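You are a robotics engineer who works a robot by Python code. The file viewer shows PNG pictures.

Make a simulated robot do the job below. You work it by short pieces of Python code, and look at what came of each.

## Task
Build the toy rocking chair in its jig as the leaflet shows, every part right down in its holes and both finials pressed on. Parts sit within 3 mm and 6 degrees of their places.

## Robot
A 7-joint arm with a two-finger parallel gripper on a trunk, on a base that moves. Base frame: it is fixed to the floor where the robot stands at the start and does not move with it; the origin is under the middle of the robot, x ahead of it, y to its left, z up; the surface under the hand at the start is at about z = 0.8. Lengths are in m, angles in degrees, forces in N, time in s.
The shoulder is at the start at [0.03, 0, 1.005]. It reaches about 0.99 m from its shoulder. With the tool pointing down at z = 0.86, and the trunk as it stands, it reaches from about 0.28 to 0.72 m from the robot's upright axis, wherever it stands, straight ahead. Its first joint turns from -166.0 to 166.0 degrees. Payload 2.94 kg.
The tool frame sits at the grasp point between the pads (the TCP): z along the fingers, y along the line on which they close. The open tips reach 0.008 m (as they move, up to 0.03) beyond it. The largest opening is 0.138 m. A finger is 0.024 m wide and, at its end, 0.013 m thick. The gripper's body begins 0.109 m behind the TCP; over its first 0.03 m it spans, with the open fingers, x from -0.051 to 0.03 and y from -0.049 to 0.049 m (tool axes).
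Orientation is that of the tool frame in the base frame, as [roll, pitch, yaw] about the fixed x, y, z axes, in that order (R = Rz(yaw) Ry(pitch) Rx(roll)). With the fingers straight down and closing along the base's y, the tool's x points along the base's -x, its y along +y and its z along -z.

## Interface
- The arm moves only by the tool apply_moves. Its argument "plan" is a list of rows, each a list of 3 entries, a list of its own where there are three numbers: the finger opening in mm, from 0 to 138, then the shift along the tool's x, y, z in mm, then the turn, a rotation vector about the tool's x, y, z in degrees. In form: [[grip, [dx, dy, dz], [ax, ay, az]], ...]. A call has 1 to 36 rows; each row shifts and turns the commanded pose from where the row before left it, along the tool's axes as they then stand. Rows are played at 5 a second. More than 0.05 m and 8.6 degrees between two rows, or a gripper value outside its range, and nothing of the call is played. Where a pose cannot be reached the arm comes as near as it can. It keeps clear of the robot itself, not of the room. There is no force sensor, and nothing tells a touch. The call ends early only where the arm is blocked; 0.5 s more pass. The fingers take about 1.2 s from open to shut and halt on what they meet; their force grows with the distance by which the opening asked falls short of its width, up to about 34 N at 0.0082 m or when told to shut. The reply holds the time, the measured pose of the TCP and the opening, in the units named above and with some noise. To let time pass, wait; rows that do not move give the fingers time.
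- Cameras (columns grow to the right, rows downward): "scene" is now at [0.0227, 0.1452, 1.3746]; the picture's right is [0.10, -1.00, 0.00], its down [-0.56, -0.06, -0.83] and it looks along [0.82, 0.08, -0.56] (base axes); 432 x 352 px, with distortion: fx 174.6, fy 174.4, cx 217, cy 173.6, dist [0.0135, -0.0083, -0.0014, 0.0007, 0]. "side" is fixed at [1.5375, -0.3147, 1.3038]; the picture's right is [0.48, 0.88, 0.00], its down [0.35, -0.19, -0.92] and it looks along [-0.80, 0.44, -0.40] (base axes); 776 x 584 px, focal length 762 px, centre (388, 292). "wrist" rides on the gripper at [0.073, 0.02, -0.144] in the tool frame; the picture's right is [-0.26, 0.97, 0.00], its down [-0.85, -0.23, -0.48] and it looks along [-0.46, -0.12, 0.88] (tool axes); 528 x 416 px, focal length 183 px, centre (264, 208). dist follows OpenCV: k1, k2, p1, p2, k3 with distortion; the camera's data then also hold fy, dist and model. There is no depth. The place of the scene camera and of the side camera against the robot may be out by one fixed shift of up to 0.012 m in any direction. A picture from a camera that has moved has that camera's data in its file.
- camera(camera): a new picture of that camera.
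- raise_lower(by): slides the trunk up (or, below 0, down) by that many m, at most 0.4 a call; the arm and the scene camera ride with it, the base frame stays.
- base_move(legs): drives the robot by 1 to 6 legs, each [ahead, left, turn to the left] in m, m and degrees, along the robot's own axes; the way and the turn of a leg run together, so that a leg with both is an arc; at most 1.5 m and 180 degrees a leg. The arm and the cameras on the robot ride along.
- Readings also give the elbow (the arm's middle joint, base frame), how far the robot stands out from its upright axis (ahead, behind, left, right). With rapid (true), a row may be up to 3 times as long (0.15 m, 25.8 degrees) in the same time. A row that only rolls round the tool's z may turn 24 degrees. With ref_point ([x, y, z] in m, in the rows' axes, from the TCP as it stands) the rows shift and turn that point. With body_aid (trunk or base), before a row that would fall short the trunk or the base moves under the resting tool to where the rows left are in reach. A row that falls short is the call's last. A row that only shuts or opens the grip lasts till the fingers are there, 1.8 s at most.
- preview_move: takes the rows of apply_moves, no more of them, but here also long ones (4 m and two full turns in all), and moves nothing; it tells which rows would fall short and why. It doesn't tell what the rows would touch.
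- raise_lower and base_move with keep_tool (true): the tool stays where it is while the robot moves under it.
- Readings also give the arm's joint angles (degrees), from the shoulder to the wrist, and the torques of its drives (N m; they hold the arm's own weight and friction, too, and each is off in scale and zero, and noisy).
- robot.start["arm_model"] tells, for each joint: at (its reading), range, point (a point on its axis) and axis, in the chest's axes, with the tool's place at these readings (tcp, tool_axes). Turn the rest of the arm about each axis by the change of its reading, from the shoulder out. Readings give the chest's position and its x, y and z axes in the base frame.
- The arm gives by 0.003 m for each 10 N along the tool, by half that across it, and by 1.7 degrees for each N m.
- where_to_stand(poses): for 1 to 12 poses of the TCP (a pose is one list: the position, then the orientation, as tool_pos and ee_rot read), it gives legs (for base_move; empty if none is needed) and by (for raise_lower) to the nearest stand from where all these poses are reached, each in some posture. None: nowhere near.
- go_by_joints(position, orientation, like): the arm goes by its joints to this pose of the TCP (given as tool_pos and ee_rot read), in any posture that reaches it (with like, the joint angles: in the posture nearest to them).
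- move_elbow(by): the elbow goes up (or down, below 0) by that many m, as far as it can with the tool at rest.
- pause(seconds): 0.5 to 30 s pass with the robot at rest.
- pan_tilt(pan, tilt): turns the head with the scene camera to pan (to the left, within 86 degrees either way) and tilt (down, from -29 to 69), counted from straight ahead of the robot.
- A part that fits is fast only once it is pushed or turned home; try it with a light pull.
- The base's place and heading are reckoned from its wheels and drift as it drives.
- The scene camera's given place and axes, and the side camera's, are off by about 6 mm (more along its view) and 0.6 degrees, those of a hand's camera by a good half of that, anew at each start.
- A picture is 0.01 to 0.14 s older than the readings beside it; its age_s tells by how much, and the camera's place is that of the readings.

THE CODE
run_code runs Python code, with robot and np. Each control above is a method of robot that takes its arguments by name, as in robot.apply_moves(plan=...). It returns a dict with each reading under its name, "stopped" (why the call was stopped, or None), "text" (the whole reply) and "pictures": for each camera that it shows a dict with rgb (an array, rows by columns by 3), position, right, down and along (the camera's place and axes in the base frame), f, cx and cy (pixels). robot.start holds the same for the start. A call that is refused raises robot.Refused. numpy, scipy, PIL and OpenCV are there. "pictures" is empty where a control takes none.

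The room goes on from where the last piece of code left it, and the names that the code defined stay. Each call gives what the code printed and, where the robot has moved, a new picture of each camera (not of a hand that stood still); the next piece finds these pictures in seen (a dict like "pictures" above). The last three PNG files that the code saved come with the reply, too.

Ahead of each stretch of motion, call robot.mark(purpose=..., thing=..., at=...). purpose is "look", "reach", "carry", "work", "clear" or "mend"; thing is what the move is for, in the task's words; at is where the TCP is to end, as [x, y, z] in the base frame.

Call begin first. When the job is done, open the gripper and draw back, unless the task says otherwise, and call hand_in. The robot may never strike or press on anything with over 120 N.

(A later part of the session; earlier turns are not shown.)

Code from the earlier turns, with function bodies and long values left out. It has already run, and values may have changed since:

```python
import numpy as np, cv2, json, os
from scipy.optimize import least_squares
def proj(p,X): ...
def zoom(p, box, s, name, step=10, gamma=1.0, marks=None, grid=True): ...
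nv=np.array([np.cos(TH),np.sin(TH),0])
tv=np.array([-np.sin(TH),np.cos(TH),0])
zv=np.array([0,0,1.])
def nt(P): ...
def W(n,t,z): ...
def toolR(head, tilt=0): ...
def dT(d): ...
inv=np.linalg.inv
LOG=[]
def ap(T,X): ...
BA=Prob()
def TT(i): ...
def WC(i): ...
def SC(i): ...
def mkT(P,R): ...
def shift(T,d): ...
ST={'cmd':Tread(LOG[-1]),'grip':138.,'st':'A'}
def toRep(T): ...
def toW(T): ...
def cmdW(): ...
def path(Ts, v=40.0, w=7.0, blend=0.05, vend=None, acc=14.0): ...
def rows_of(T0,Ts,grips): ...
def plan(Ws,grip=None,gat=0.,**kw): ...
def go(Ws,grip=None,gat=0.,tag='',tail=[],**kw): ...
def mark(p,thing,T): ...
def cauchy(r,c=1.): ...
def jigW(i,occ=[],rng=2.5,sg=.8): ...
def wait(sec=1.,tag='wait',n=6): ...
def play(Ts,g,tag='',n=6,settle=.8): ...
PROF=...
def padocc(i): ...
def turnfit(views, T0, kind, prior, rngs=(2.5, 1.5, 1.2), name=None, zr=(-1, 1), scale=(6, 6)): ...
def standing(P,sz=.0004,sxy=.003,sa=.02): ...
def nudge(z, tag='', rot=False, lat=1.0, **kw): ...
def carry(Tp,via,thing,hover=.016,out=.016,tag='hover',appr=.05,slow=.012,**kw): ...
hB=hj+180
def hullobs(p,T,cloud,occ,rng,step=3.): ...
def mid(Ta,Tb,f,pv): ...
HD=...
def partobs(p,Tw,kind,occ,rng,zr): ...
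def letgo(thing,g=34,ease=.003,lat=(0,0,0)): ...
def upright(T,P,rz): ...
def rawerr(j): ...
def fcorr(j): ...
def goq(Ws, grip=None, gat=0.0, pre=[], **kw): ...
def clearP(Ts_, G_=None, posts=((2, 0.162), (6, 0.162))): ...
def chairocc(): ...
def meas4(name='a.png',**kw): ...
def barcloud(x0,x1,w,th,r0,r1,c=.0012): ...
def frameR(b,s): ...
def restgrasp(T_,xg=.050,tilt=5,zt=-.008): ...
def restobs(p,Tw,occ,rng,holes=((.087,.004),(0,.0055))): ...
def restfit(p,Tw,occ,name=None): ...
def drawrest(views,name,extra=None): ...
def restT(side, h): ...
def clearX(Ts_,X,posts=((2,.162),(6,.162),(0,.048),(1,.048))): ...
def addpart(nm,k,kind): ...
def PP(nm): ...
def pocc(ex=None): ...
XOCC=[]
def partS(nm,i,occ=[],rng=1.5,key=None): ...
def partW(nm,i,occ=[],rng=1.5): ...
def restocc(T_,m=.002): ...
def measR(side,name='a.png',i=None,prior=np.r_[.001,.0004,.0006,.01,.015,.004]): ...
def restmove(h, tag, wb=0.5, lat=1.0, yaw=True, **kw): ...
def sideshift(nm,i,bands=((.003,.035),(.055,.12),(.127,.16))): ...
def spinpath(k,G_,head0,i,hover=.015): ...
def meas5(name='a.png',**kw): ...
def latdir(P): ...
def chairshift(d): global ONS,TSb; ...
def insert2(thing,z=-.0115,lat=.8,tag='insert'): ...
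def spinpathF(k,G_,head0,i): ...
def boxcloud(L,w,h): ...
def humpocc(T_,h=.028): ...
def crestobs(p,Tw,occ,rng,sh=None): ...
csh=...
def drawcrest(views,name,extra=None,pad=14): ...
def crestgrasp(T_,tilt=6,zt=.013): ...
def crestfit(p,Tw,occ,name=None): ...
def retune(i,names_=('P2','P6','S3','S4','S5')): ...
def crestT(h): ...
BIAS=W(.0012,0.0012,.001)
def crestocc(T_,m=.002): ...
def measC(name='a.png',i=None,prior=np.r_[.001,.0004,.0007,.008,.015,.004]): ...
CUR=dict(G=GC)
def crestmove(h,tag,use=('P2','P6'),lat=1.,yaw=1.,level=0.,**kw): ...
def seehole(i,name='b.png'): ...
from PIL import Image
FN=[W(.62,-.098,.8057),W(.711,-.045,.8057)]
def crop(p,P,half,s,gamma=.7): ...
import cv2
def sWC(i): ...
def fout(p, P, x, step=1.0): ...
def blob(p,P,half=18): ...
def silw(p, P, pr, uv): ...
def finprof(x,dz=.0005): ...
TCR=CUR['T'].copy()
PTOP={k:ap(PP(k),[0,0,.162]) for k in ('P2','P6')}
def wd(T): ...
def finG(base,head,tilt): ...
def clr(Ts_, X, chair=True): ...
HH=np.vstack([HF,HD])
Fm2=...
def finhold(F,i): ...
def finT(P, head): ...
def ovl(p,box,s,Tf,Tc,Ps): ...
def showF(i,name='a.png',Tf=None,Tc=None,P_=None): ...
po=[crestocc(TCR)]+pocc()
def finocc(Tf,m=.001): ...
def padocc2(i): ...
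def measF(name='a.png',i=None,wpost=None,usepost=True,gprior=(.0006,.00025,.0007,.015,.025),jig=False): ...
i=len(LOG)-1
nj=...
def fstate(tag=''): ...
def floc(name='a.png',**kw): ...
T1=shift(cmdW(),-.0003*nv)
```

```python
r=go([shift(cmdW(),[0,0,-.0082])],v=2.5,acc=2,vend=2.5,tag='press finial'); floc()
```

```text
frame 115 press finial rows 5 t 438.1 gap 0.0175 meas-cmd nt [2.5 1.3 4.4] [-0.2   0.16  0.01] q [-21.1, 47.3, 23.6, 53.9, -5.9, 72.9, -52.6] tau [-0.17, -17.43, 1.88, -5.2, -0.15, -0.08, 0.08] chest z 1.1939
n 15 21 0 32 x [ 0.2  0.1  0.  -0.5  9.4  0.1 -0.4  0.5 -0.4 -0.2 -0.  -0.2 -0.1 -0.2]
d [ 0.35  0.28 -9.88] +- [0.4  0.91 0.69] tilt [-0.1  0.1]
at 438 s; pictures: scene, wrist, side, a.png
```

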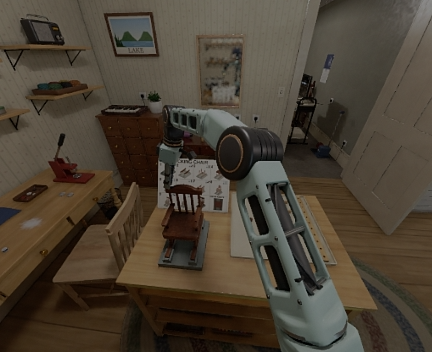

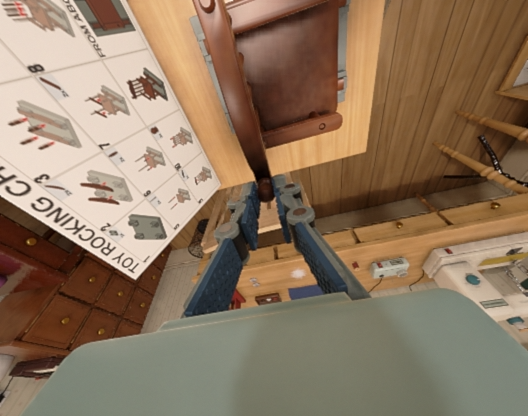

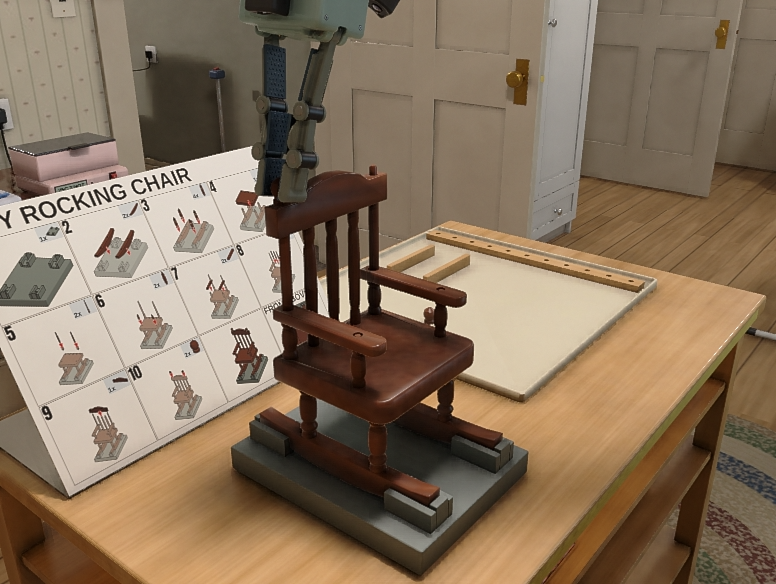

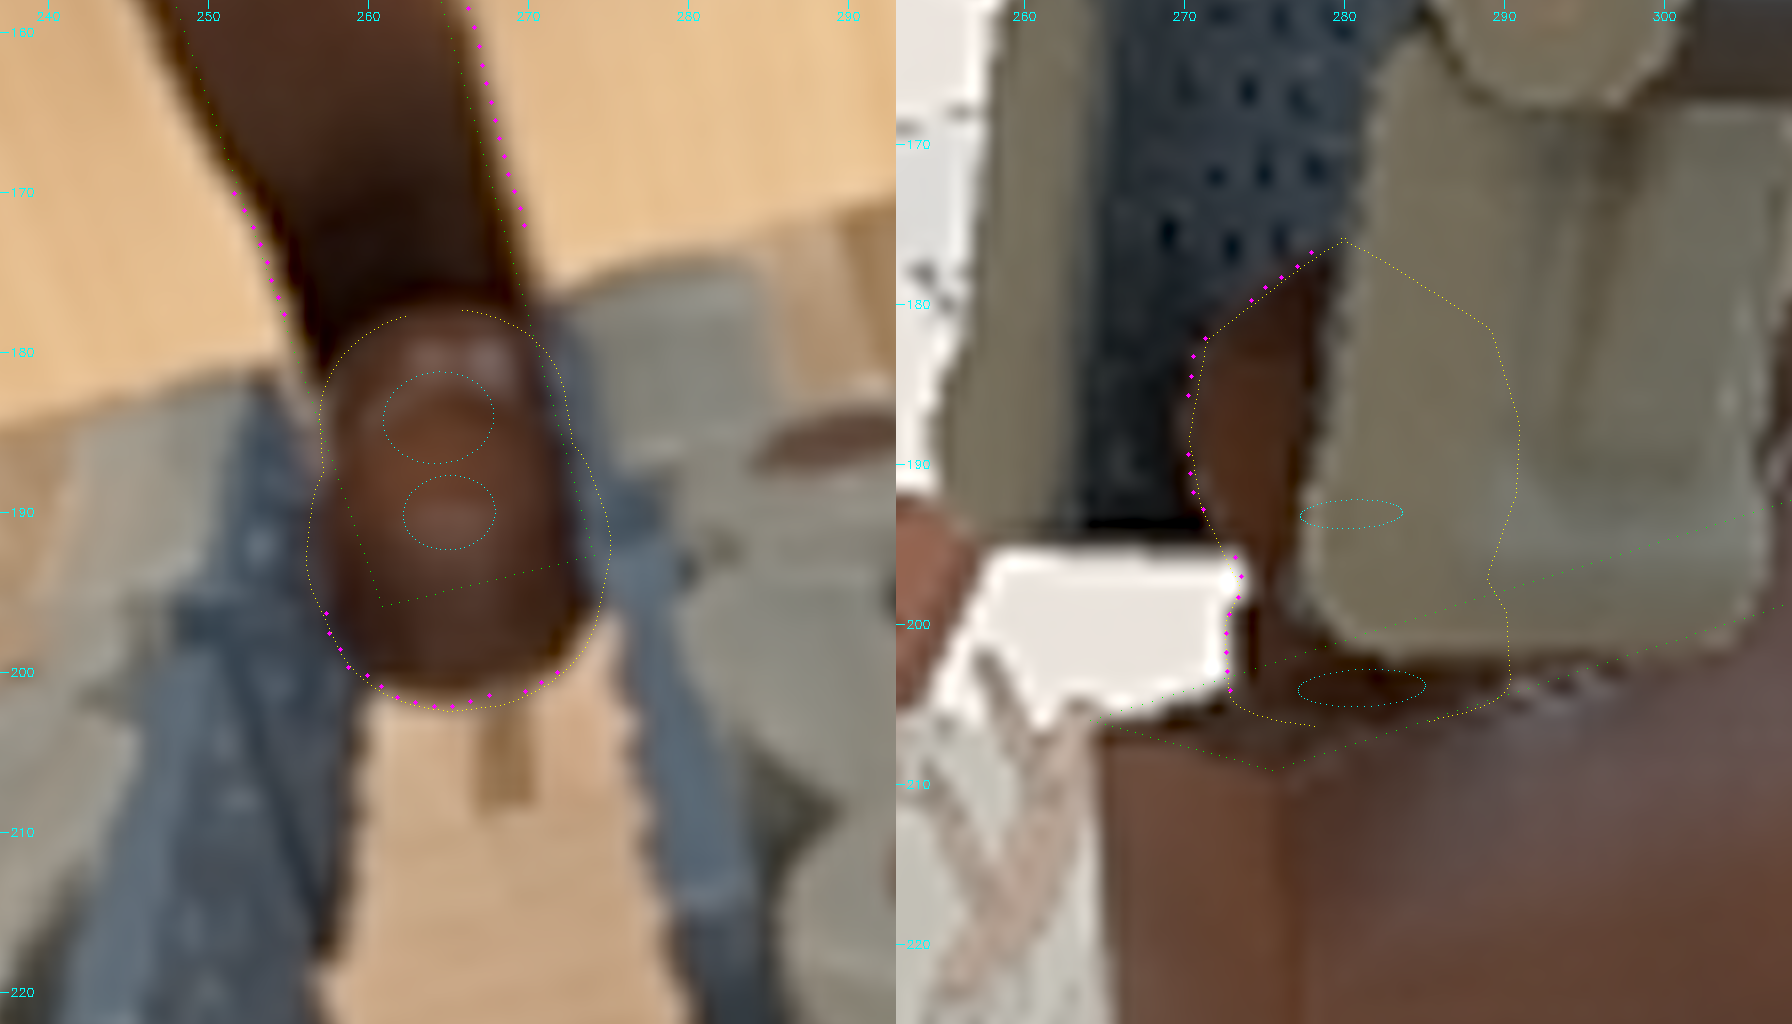

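```python
I115=len(LOG)-1; TPRE=cmdW().copy()
r=go([shift(cmdW(),-.0005*nv-.0009*tv-.0085*zv)],v=2.5,acc=2,vend=2.5,tag='press finial home'); floc(None)
def flow(i,j,boxes):
    out={}
    for nm,(x0,y0,x1,y1) in boxes.items():
        a=cv2.cvtColor(SC(i)['rgb'],cv2.COLOR_RGB2GRAY).astype(np.float32); b=cv2.cvtColor(SC(j)['rgb'],cv2.COLOR_RGB2GRAY).astype(np.float32); M=np.array([[1,0,x0],[0,1,y0]],np.float32)
        try: cc,M=cv2.findTransformECC(a[y0:y1,x0:x1],b,M,cv2.MOTION_TRANSLATION,(3,60,1e-5),None,3); out[nm]=(round(float(M[0,2]-x0),2),round(float(M[1,2]-y0),2))
        except Exception as e: out[nm]=None
    return out
BX=dict(crestF=(260,208,292,246),crestN=(372,178,394,206),seatFR=(452,330,480,372),seatFL=(365,400,405,428),seatRL=(268,352,296,392),armF=(368,334,392,360),armN=(446,286,472,312),rockF=(415,478,446,508),rockN=(482,425,508,450),rockR=(254,402,284,428),jig=(400,545,440,580))
print(flow(114,len(LOG)-1,BX))
```

```text
frame 116 press finial home rows 5 t 440.2 gap 0.0175 meas-cmd nt [ 1.9  1.  11.8] [-0.56  0.52 -0.12] q [-21.0, 47.3, 23.6, 54.3, -5.9, 72.1, -52.6] tau [-0.31, -9.5, 0.39, -0.29, -0.68, 0.44, -0.01] chest z 1.1934
n 15 16 0 30 x [ 0.   0.   0.1 -0.5  2.7  0.6 -0.1  0.4 -0.7 -0.3 -0.  -0.2 -0.1 -0.2]
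d [  0.26  -0.82 -11.06] +- [0.41 0.92 0.79] tilt [0.2 0.1]
{'crestF': (-0.64, 0.66), 'crestN': (-1.96, -0.15), 'seatFR': (-0.51, -1.12), 'seatFL': (-0.11, -0.63), 'seatRL': (-0.29, 0.38), 'armF': (-1.0, -0.91), 'armN': (-1.03, -1.15), 'rockF': (0.09, -0.11), 'rockN': (0.0, -0.14), 'rockR': (0.21, 0.15), 'jig': (0.03, -0.04)}
at 440 s; pictures: scene, wrist, side
```

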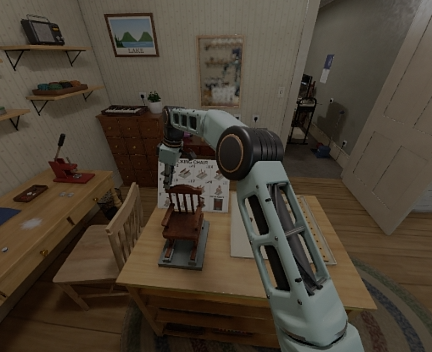

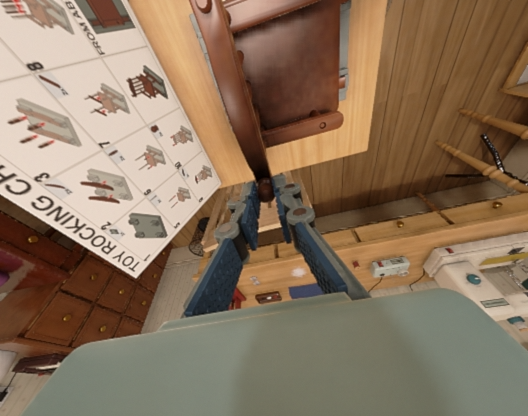

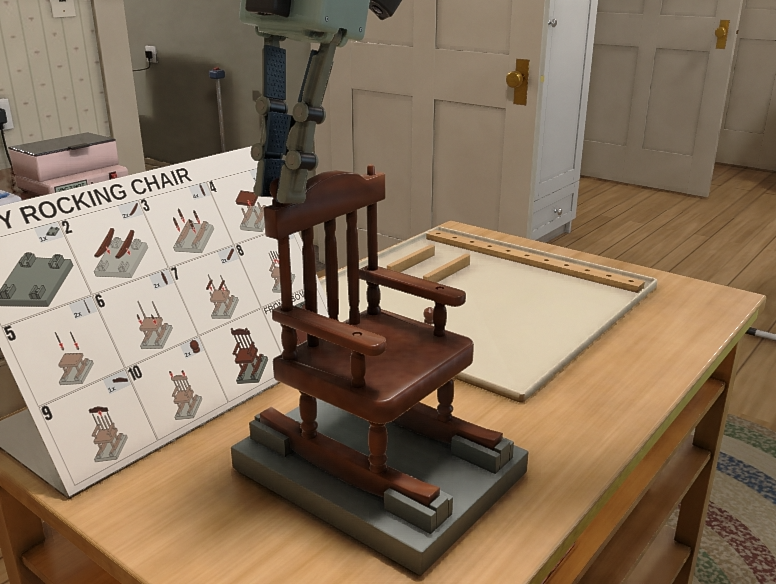

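```python
mark('work','finial',shift(cmdW(),[0,0,.0145]))
r=go([shift(TPRE,[0,0,.0062])],v=4,acc=3,vend=2.5,tag='light pull'); floc(None)
print(flow(114,len(LOG)-1,BX))
ims=[zoom(SC(j),(255,160,325,250),9,None,gamma=.6) for j in (114,116,len(LOG)-1)]; Image.fromarray(np.hstack(ims)).save('a.png')
```

```text
frame 117 light pull rows 5 t 442.5 gap 0.0175 meas-cmd nt [ 2.5  1.  -0.4] [ 0.    0.1  -0.03] q [-21.2, 47.2, 23.5, 53.7, -6.0, 73.3, -52.5] tau [-0.29, -21.3, 2.97, -7.84, 0.32, -0.15, 0.04] chest z 1.1936
n 16 22 0 33 x [ 0.2  0.1  0.2 -2.3  1.5 -0.1 -0.2  0.5 -0.1 -0.  -0.  -0.2 -0.1 -0.1]
d [ 0.28  0.31 -8.21] +- [0.4  0.91 0.66] tilt [-0.2 -0.5]
{'crestF': (0.61, -1.6), 'crestN': (0.52, -0.07), 'seatFR': (0.28, -0.03), 'seatFL': (0.67, 0.08), 'seatRL': (0.42, -0.12), 'armF': (0.63, 0.36), 'armN': (0.41, -0.03), 'rockF': (0.11, -0.03), 'rockN': (0.0, 0.02), 'rockR': (0.21, 0.02), 'jig': (0.02, -0.0)}
at 442 s; pictures: scene, wrist, side, a.png
```

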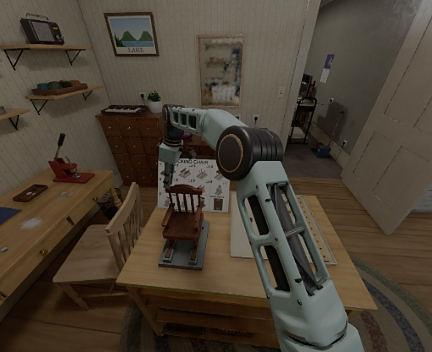

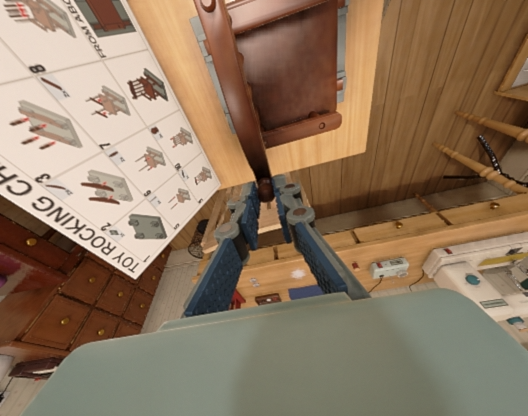

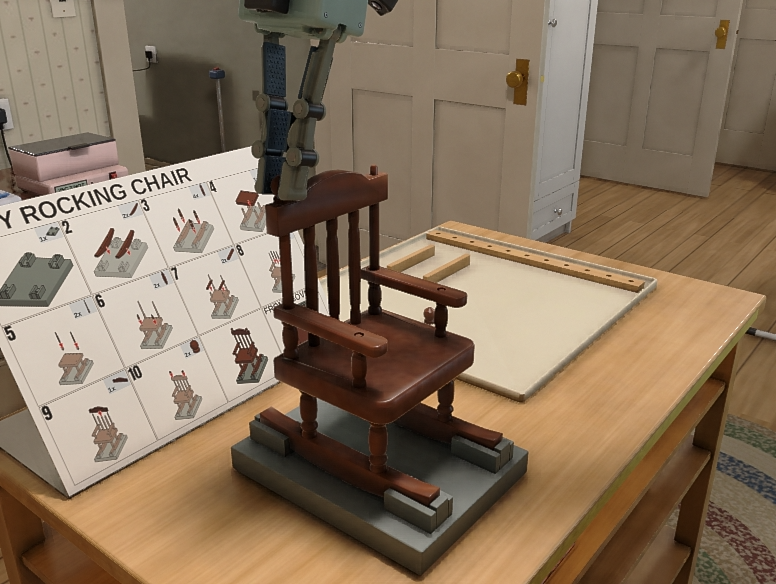

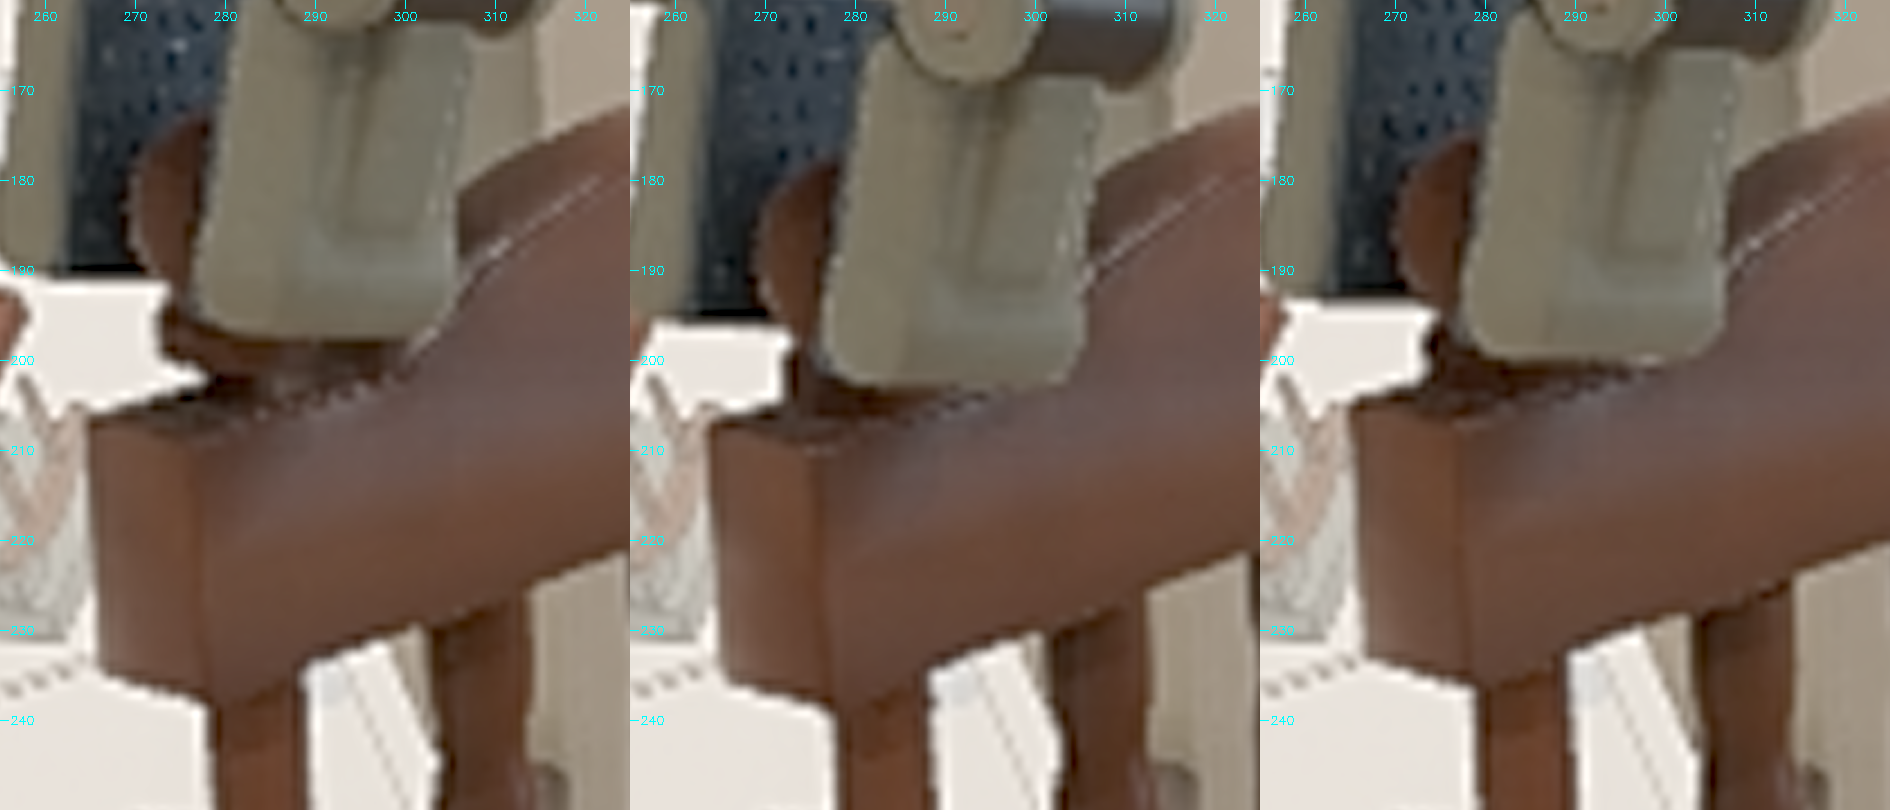

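```python
TL1=10; F1=Fm2[1][:3,3].copy(); F1[2]=.8057; print((nt(F1-FN[1])*1000).round(1))
Tg=finG(F1,hB+20,TL1); Ta=shift(TPRE,[0,0,.05]); Tb=mid(Ta,shift(Tg,[0,0,.2]),.4,[0,0,0]); Tb[:3,3]=W(.79,-.20,1.165)
Ws=[Tb,shift(Tg,[0,0,.11]),shift(Tg,[0,0,.012]-BIAS)]
Ts,_=path([toRep(T) for T in [Ta]+Ws],v=40,acc=14,vend=8,blend=[.06,.05]); Tw_=[toW(T) for T in Ts]
print(len(Ts),clr([Ta]+Tw_,HH),np.round([wd(T) for T in [Ta]+Tw_],3),[int(ap(T,[0,0,.032])[2]*1000) for T in [Ta]+Tw_[:9]])
```

```text
[-0.6  0.5  0. ]
19 (array([0.019, 0.019, 0.017, 0.015, 0.014, 0.013, 0.016, 0.039, 0.065, 0.088, 0.111, 0.13 , 0.154, 0.179, 0.181, 0.18 , 0.178, 0.178, 0.178, 0.178]), array([0.262, 0.261, 0.259, 0.255, 0.249, 0.243, 0.237, 0.225, 0.208, 0.186, 0.169, 0.158, 0.151, 0.138, 0.123, 0.111, 0.102, 0.096, 0.095, 0.094])) [0.682 0.678 0.667 0.652 0.636 0.623 0.612 0.602 0.594 0.588 0.584 0.582 0.584 0.588 0.592 0.595 0.597 0.599 0.6   0.601] [1146, 1146, 1144, 1142, 1140, 1138, 1134, 1123, 1102, 1073]
at 442 s; pictures: none, as the robot has not moved
```

```python
mark('work','finial',TPRE)
r=goq([shift(TPRE,[0,0,.0005]-.0002*nv)],v=3,acc=3,vend=3); print('seat tau',r['joint torques'][1])
letgo('finial',g=36,ease=.0025)
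Ta=shift(cmdW(),[0,0,.047]); Ts,g=plan([Ta]+Ws,v=40,acc=10,vend=8,blend=[.012,.06,.05])
mark('clear','finial',toW(Ts[2]))
robot.apply_moves(plan=rows_of(ST['cmd'],Ts[:3],g[:3])); ST['cmd']=Ts[2]
mark('reach','second finial',Tg)
r=go(Ws,v=40,acc=14,vend=8,blend=[.06,.05],tag='finial 1 hover') if toW(ST['cmd'])[2,3]>Ta[2,3]-.008 else print('low',toW(ST['cmd'])[2,3]-Ta[2,3])
i=len(LOG)-1
Fm1=turnfit([(WC(i),[padocc(i)],np.eye(4))],mkT(F1,np.eye(3)),'fin',standing(F1,sa=.002),name='a.png',rngs=(4,2,1.2))
print('in tool',(ap(inv(TT(i)),Fm1[:3,3]+[0,0,.0143])*1000).round(1))
Tg2=finG(Fm1[:3,3],hB+20,TL1); print('to go',(nt(Tg2[:3,3]-TT(i)[:3,3])*1000).round(1)); print(flow(114,i,BX))
```

```text
seat tau -17.15
frame 118 finial 1 hover rows 19 t 450.1 gap 0.0362 meas-cmd nt [1.8 1.7 1.1] [-0.16  0.01  0.19] q [1.3, 59.1, 3.2, 77.0, 1.7, 34.6, -21.7] tau [-0.36, -22.14, 0.93, -6.14, -0.01, -0.39, 0.03] chest z 1.1919
turnfit n [47] sd [0.26 0.19 0.4  1.98 1.97] bias px [-0.16]
in tool [ 1.1 -0.6 33.1]
to go [ -1.1   0.1 -12.1]
{'crestF': (0.51, 0.25), 'crestN': (0.32, 0.06), 'seatFR': (0.27, -0.06), 'seatFL': (0.58, -0.01), 'seatRL': (0.29, -0.07), 'armF': (-0.56, -0.97), 'armN': (0.46, 0.85), 'rockF': (0.01, -0.07), 'rockN': (0.03, -0.28), 'rockR': (0.64, -0.05), 'jig': (0.04, 0.01)}
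at 450 s; pictures: scene, wrist, side, a.png
```

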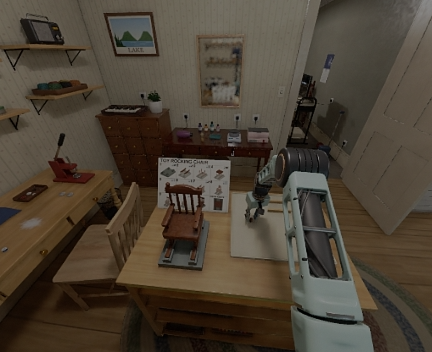

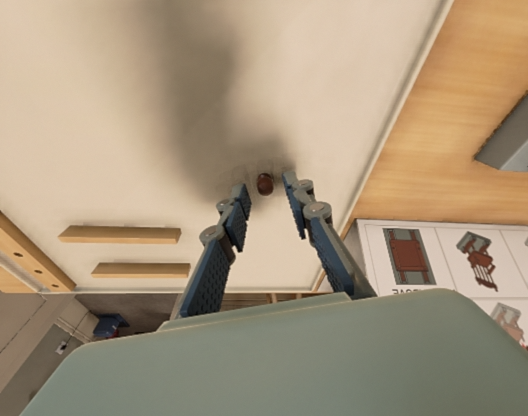

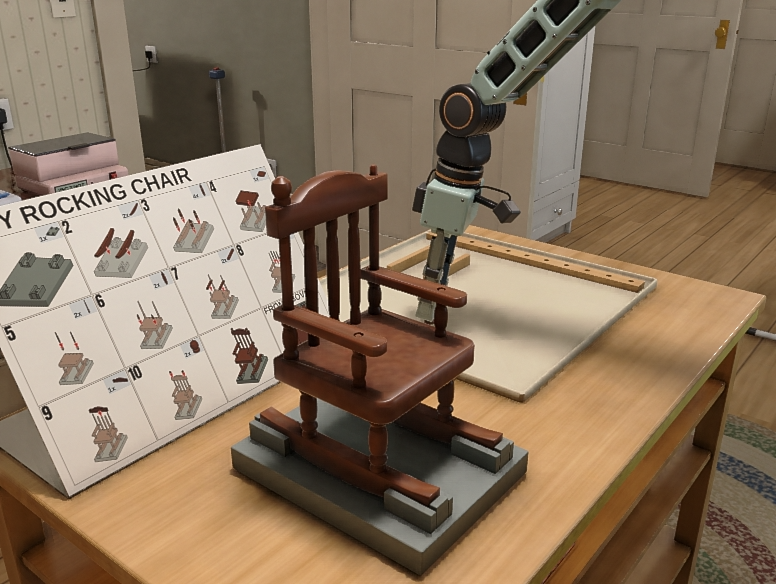

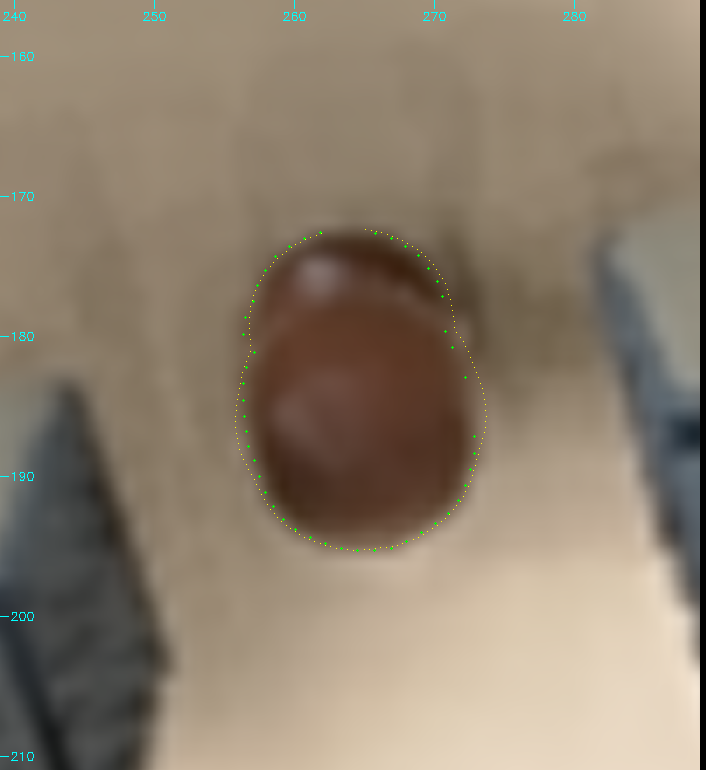

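```python
d=Tg2[:3,3]-TT(i)[:3,3]; mark('reach','second finial',shift(cmdW(),d))
Ts,g=plan([shift(cmdW(),d)],v=5,acc=5,vend=3); n_=len(Ts)
r=play(Ts+[Ts[-1]]*2,[36]+[30]*(n_-2)+[26,24,0],'grip finial 1')
i=len(LOG)-1
Fg=turnfit([(WC(i),[padocc(i)],np.eye(4))],Fm1,'fin',standing(Fm1[:3,3],sa=.05),name='a.png',rngs=(3,2,1.2))
G=inv(TT(i))@Fg; print('in tool',(ap(G,[0,0,.0143])*1000).round(1),'axis',G[:3,2].round(3),'tilt',np.degrees(nt(Fg[:3,2])[:2]).round(1))
```

```text
frame 119 grip finial 1 rows 6 t 452.7 gap 0.017 meas-cmd nt [2.1 1.1 1.1] [-0.18  0.09  0.19] q [1.4, 60.7, 3.2, 76.2, 1.7, 33.9, -21.8] tau [-0.45, -21.93, 0.87, -6.14, 0.02, -0.34, 0.05] chest z 1.1919
turnfit n [26] sd [ 0.4   0.39  0.4  21.93 19.86] bias px [-0.16]
in tool [ 0.3 -0.2 21. ] axis [-0.19  -0.011 -0.982] tilt [-1.   0.5]
at 453 s; pictures: scene, wrist, side, a.png
```

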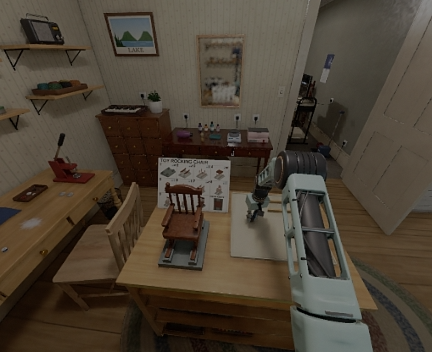

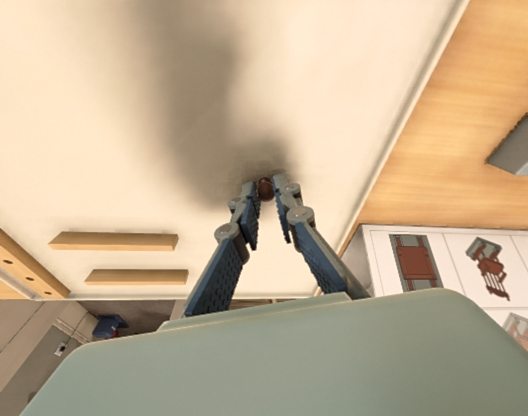

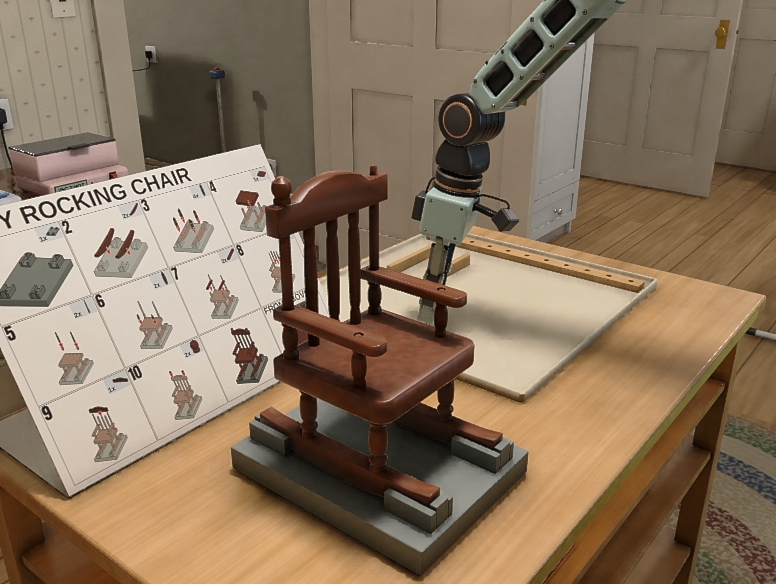

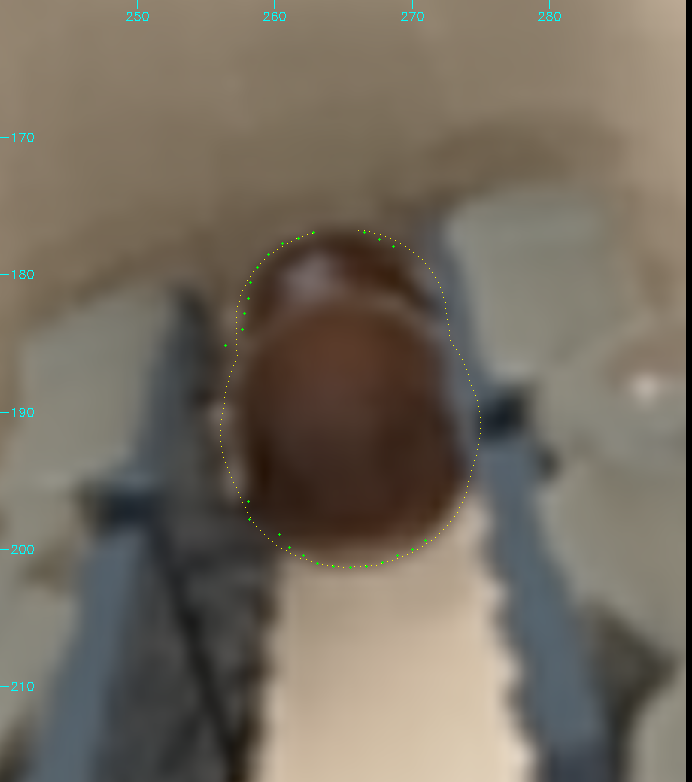

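```python
G=finhold(Fg,i); CUR.clear(); CUR.update(G=G,G0=G.copy(),kind='fin',post='P6')
Tp=finT(PTOP['P6'],hB+90)
via=[finT(W(.725,-.06,.93),hB+30),finT(W(.785,-.195,1.155),hB+74)]
Ts,_=path([toRep(shift(cmdW(),[0,0,.012]))]+[toRep(T) for T in via+[shift(Tp,[0,0,.042]),shift(Tp,[0,0,.028])]],vend=11,acc=16,blend=[.05,.05,.012]); Tw_=[toW(T) for T in Ts]
cc,cl=clr(Tw_,np.vstack([HD,ap(G,[[0,0,0]])])); print(len(Ts),cc,cl.min(),max(wd(T) for T in Tw_),[(nt(ap(T@G,[0,0,0]))*1000).round().astype(int).tolist() for T in Tw_[-7:]])
if cc[:-2].min()>.018 and np.abs(Tp[:3,:3]-toolR(hB+90,TL1)).max()<.02:
    r=carry(Tp,via,'second finial',hover=.018,out=.012,appr=.024,slow=.01,blend=[.05,.05,.012],tag='finial over near post'); floc()
```

```text
16 [0.177 0.172 0.17  0.172 0.166 0.145 0.129 0.115 0.096 0.079 0.063 0.047 0.033 0.025 0.017 0.011] 0.094 0.6370142257572401 [[775, -173, 1118], [785, -197, 1142], [795, -227, 1152], [807, -263, 1152], [815, -289, 1151], [818, -297, 1143], [818, -298, 1137]]
frame 120 finial over near post rows 23 t 458.6 gap 0.017 meas-cmd nt [1.9 1.4 0.1] [-0.12 -0.26 -0.13] q [-8.1, 36.7, 25.3, 67.4, -5.7, 74.1, -60.5] tau [-0.65, -18.81, 2.8, -7.75, 0.18, -0.19, 0.11] chest z 1.1919
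n 15 32 15 20 x [ 0.1  0.   0.3 -1.9 -4.4  0.2  0.   0.5 -0.3  0.1  0.1 -0.2 -0.1 -0.2]
d [ 1.19  0.32 17.82] +- [0.44 0.59 0.36] tilt [-0.4 -0.2]
at 459 s; pictures: scene, wrist, side, a.png
```

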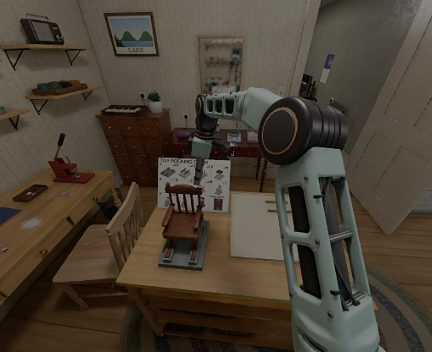

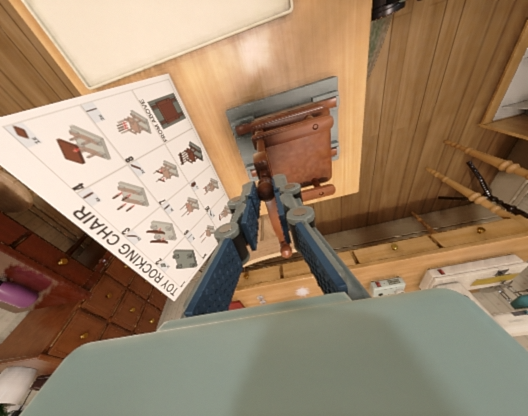

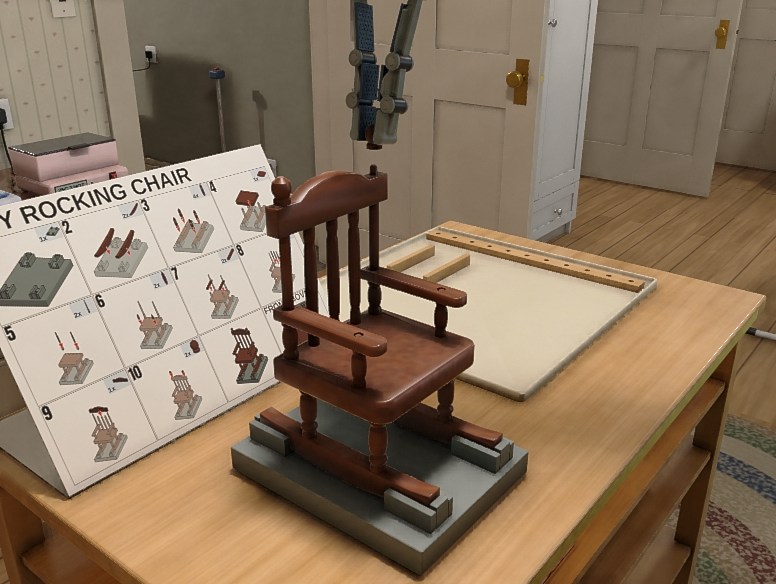

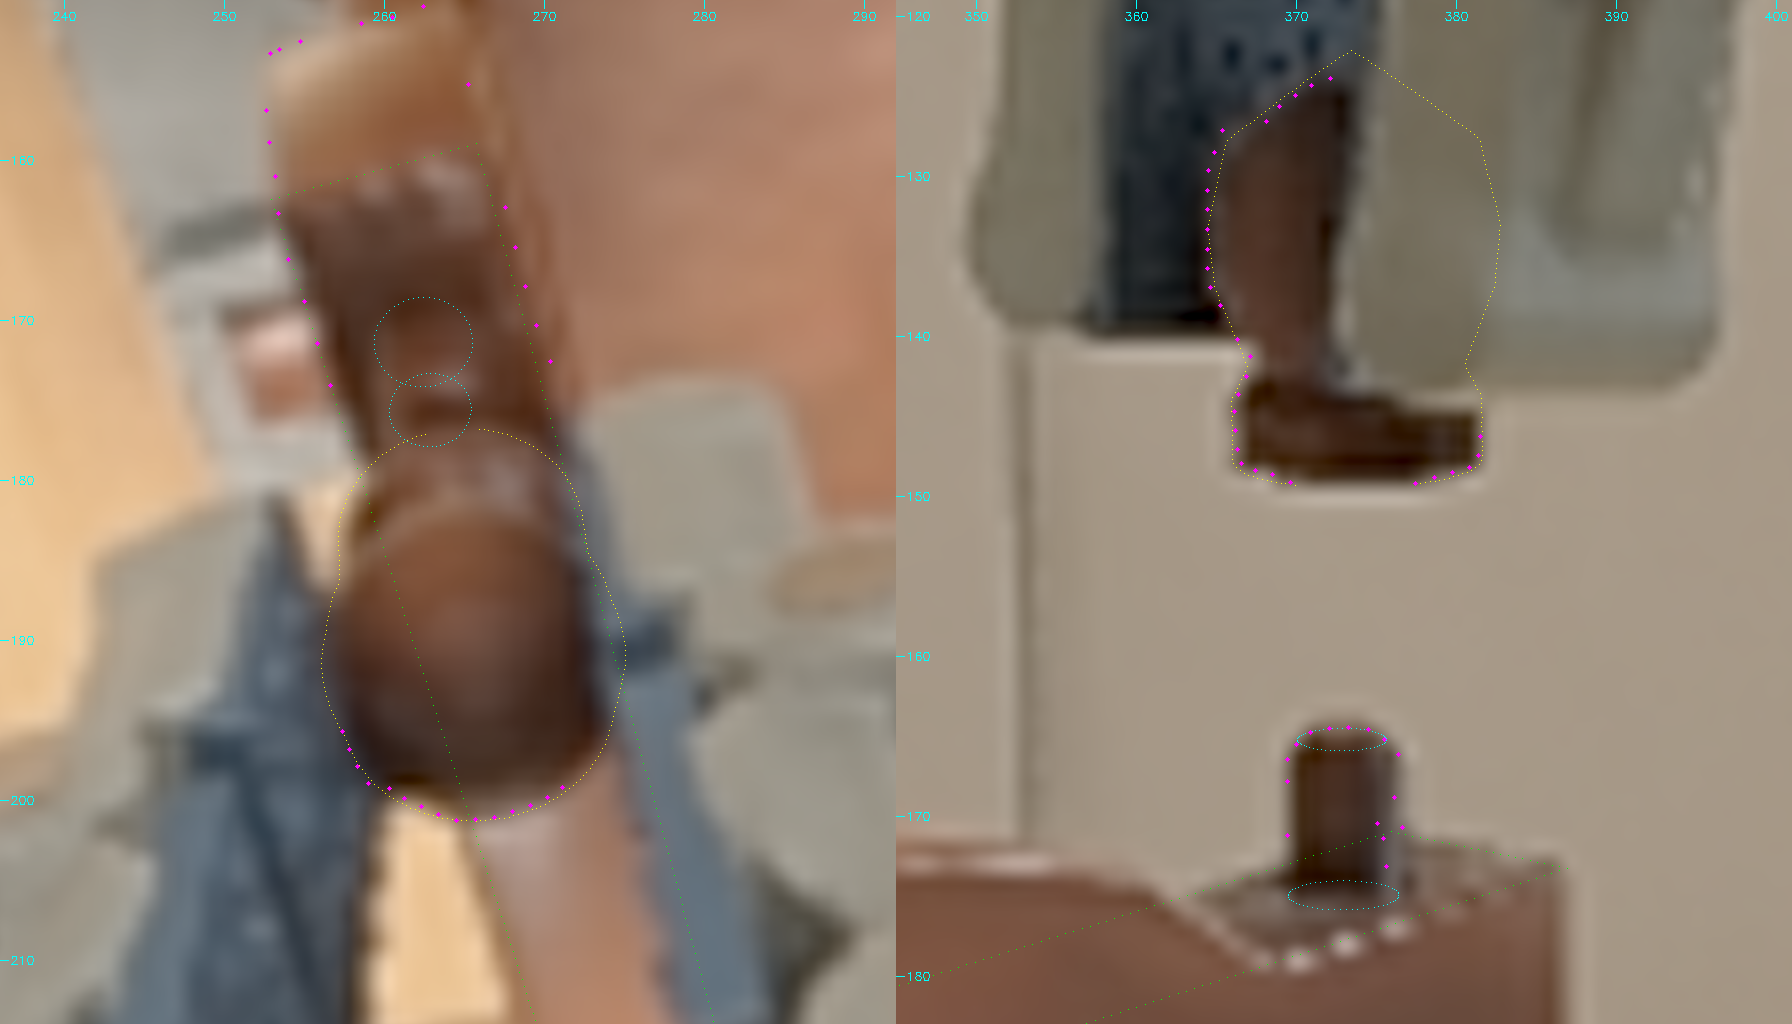

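```python
measF(None,wpost=np.array([263.5,175.6])); CUR['G']=CUR['Gm']; mark('carry','second finial',shift(cmdW(),[0,0,-.015]))
r=nudge(.0025,'finial near post',v=6,acc=4,vend=3); CUR['low']=1; floc()
```

```text
n 15 33 16 20 x [  0.2   0.    0.3  -3.8 -11.   -0.    0.    0.5  -0.1   0.1   0.1  -0.2  -0.2  -0.2]
d [ 0.81  0.59 17.76] +- [0.37 0.51 0.34] tilt [-0.5 -0.5]
frame 121 finial near post rows 5 t 460.6 gap 0.017 meas-cmd nt [2.9 1.6 1.3] [-0.12 -0.25 -0.16] q [-8.1, 37.3, 25.2, 68.9, -5.9, 72.1, -60.5] tau [-0.18, -19.21, 2.91, -7.89, 0.23, -0.18, 0.02] chest z 1.1919
n 15 33 8 16 x [-0.1  0.1  0.  -0.7 -1.5  0.1 -0.3  0.2 -0.2 -0.  -0.1 -0.2 -0.1 -0.2]
d [ 0.42 -0.14  3.5 ] +- [0.46 0.59 0.44] tilt [-0.5 -0.6]
at 461 s; pictures: scene, wrist, side, a.png
```

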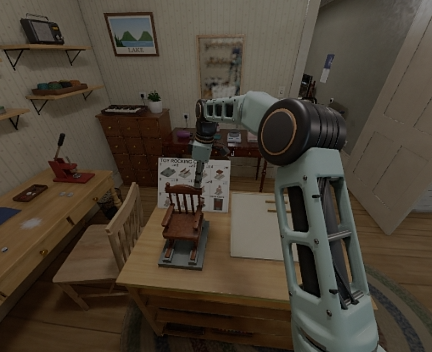

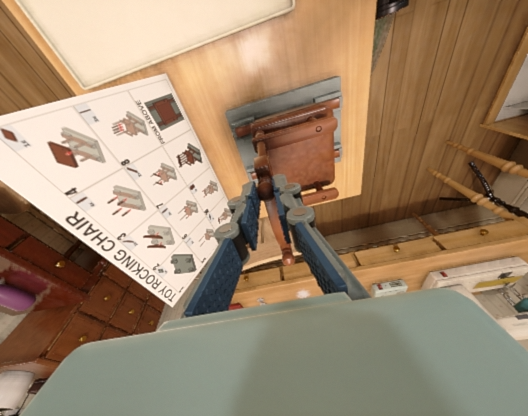

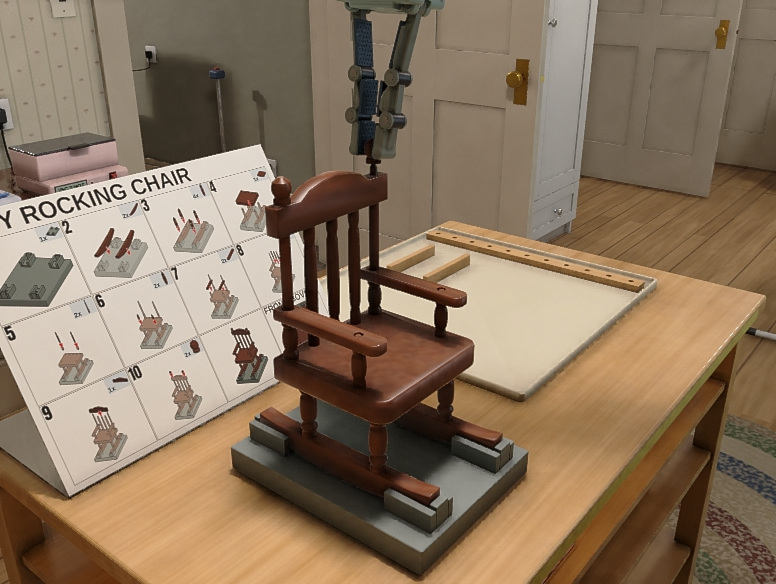

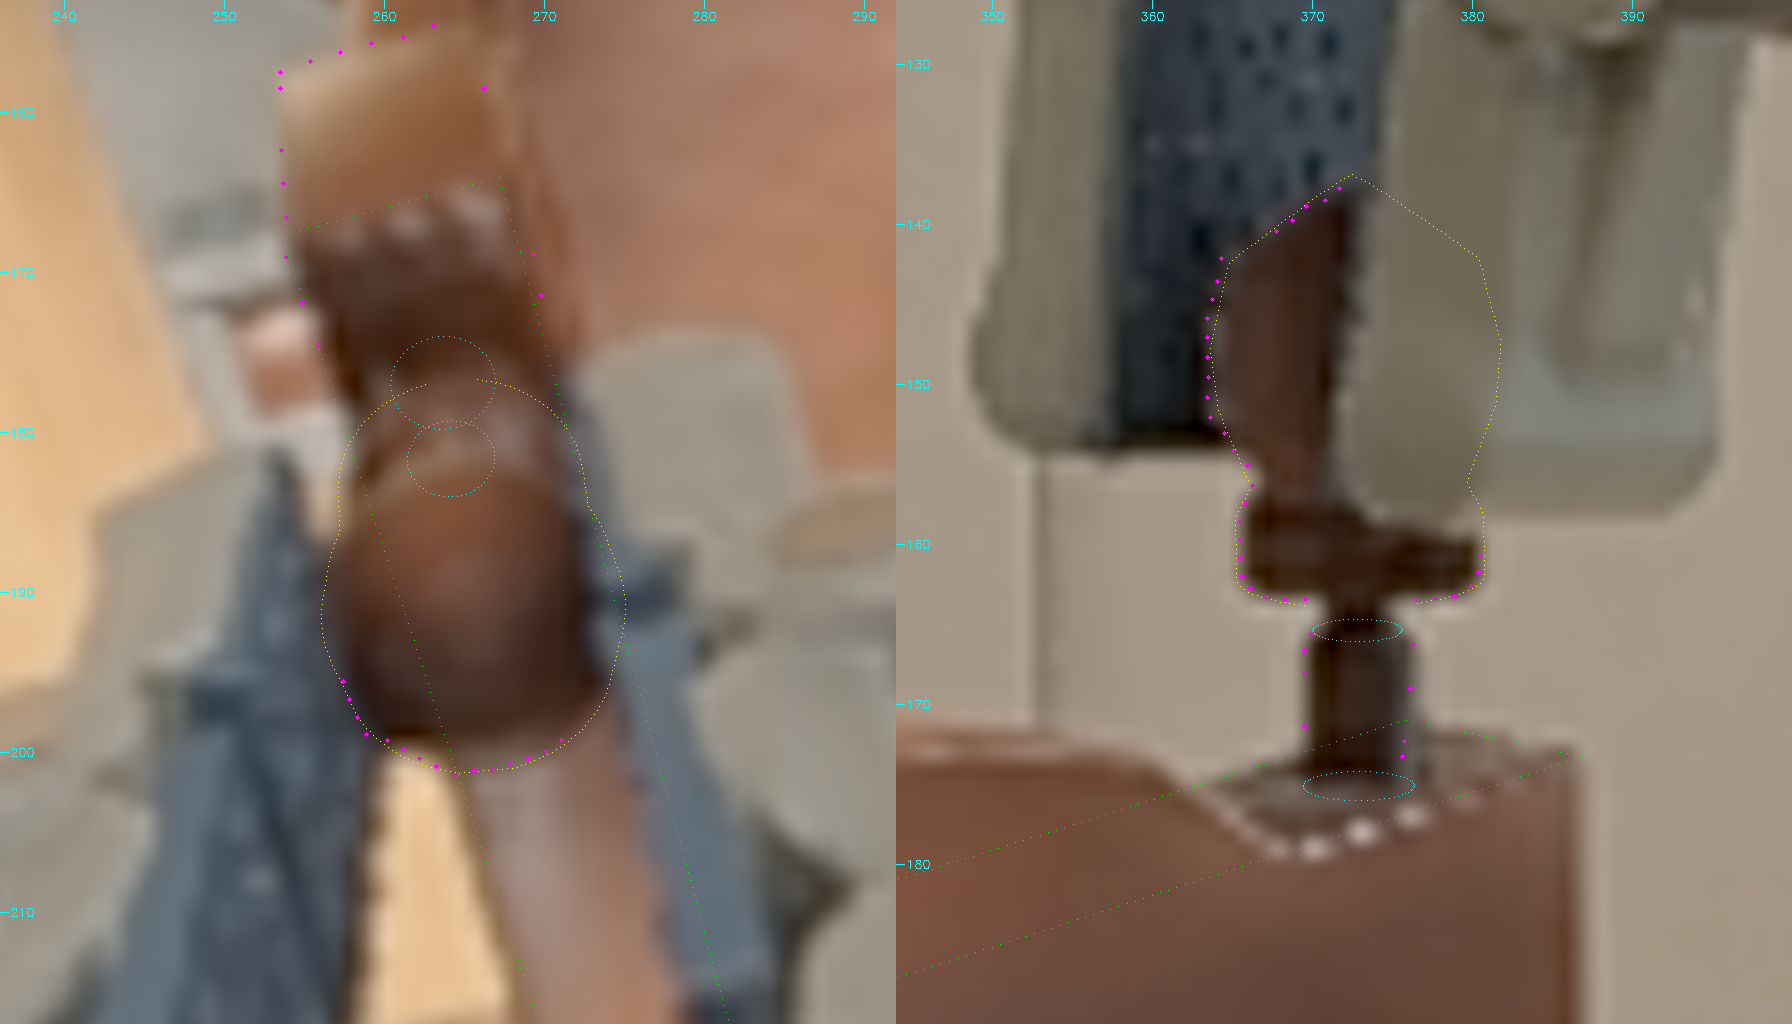

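```python
IB=len(LOG)-1; tau0=ST['r']['joint torques'][1]; e0=rawerr(IB)[2]
mark('work','second finial',shift(cmdW(),[0,0,-.0135]))
r=goq([shift(cmdW(),-.0001*nv-.009*zv)],v=2.8,acc=2.2,vend=3)
dt_=r['joint torques'][1]-tau0; dz_=r['tool_pos'][2]-ST['cmd'][2,3]-e0; print('half',round(dt_,2),round(dz_*1000,1))
if dt_<1.6 and dz_<.0025:
    TZERO=shift(cmdW(),[0,0,-.0045])
    r=go([shift(TZERO,[0,0,-.0098])],v=2.8,acc=2.5,vend=2.5,tag='press finial home'); floc()
    print('force',round((ST['r']['joint torques'][1]-tau0)/.604,1)); print(flow(IB,len(LOG)-1,BX))
else: wait(.5,'blocked')
```

```text
half 0.11 -1.4
frame 122 press finial home rows 7 t 464.3 gap 0.017 meas-cmd nt [ 1.6  2.1 11.6] [-0.44  0.24 -0.16] q [-7.8, 37.6, 25.1, 70.7, -6.0, 69.5, -60.7] tau [-0.84, -9.02, 0.95, -1.3, -0.4, 0.13, 0.04] chest z 1.1929
n 8 13 0 4 x [-0.   0.  -0.  -1.3 -1.5  0.1 -0.2  0.  -0.1  0.  -0.  -0.2 -0.  -0.2]
d [-0.75 -0.01 -9.71] +- [0.82 1.03 0.77] tilt [-0.1 -0.3]
force 16.9
{'crestF': (-0.43, -0.4), 'crestN': (-0.37, 0.36), 'seatFR': (-0.28, -0.24), 'seatFL': (-0.05, -0.61), 'seatRL': (-0.12, -0.01), 'armF': (-0.42, -0.92), 'armN': (-0.33, -0.39), 'rockF': (0.01, -0.11), 'rockN': (0.06, -0.14), 'rockR': (0.14, 0.04), 'jig': (0.02, -0.02)}
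at 464 s; pictures: scene, wrist, side, a.png
```

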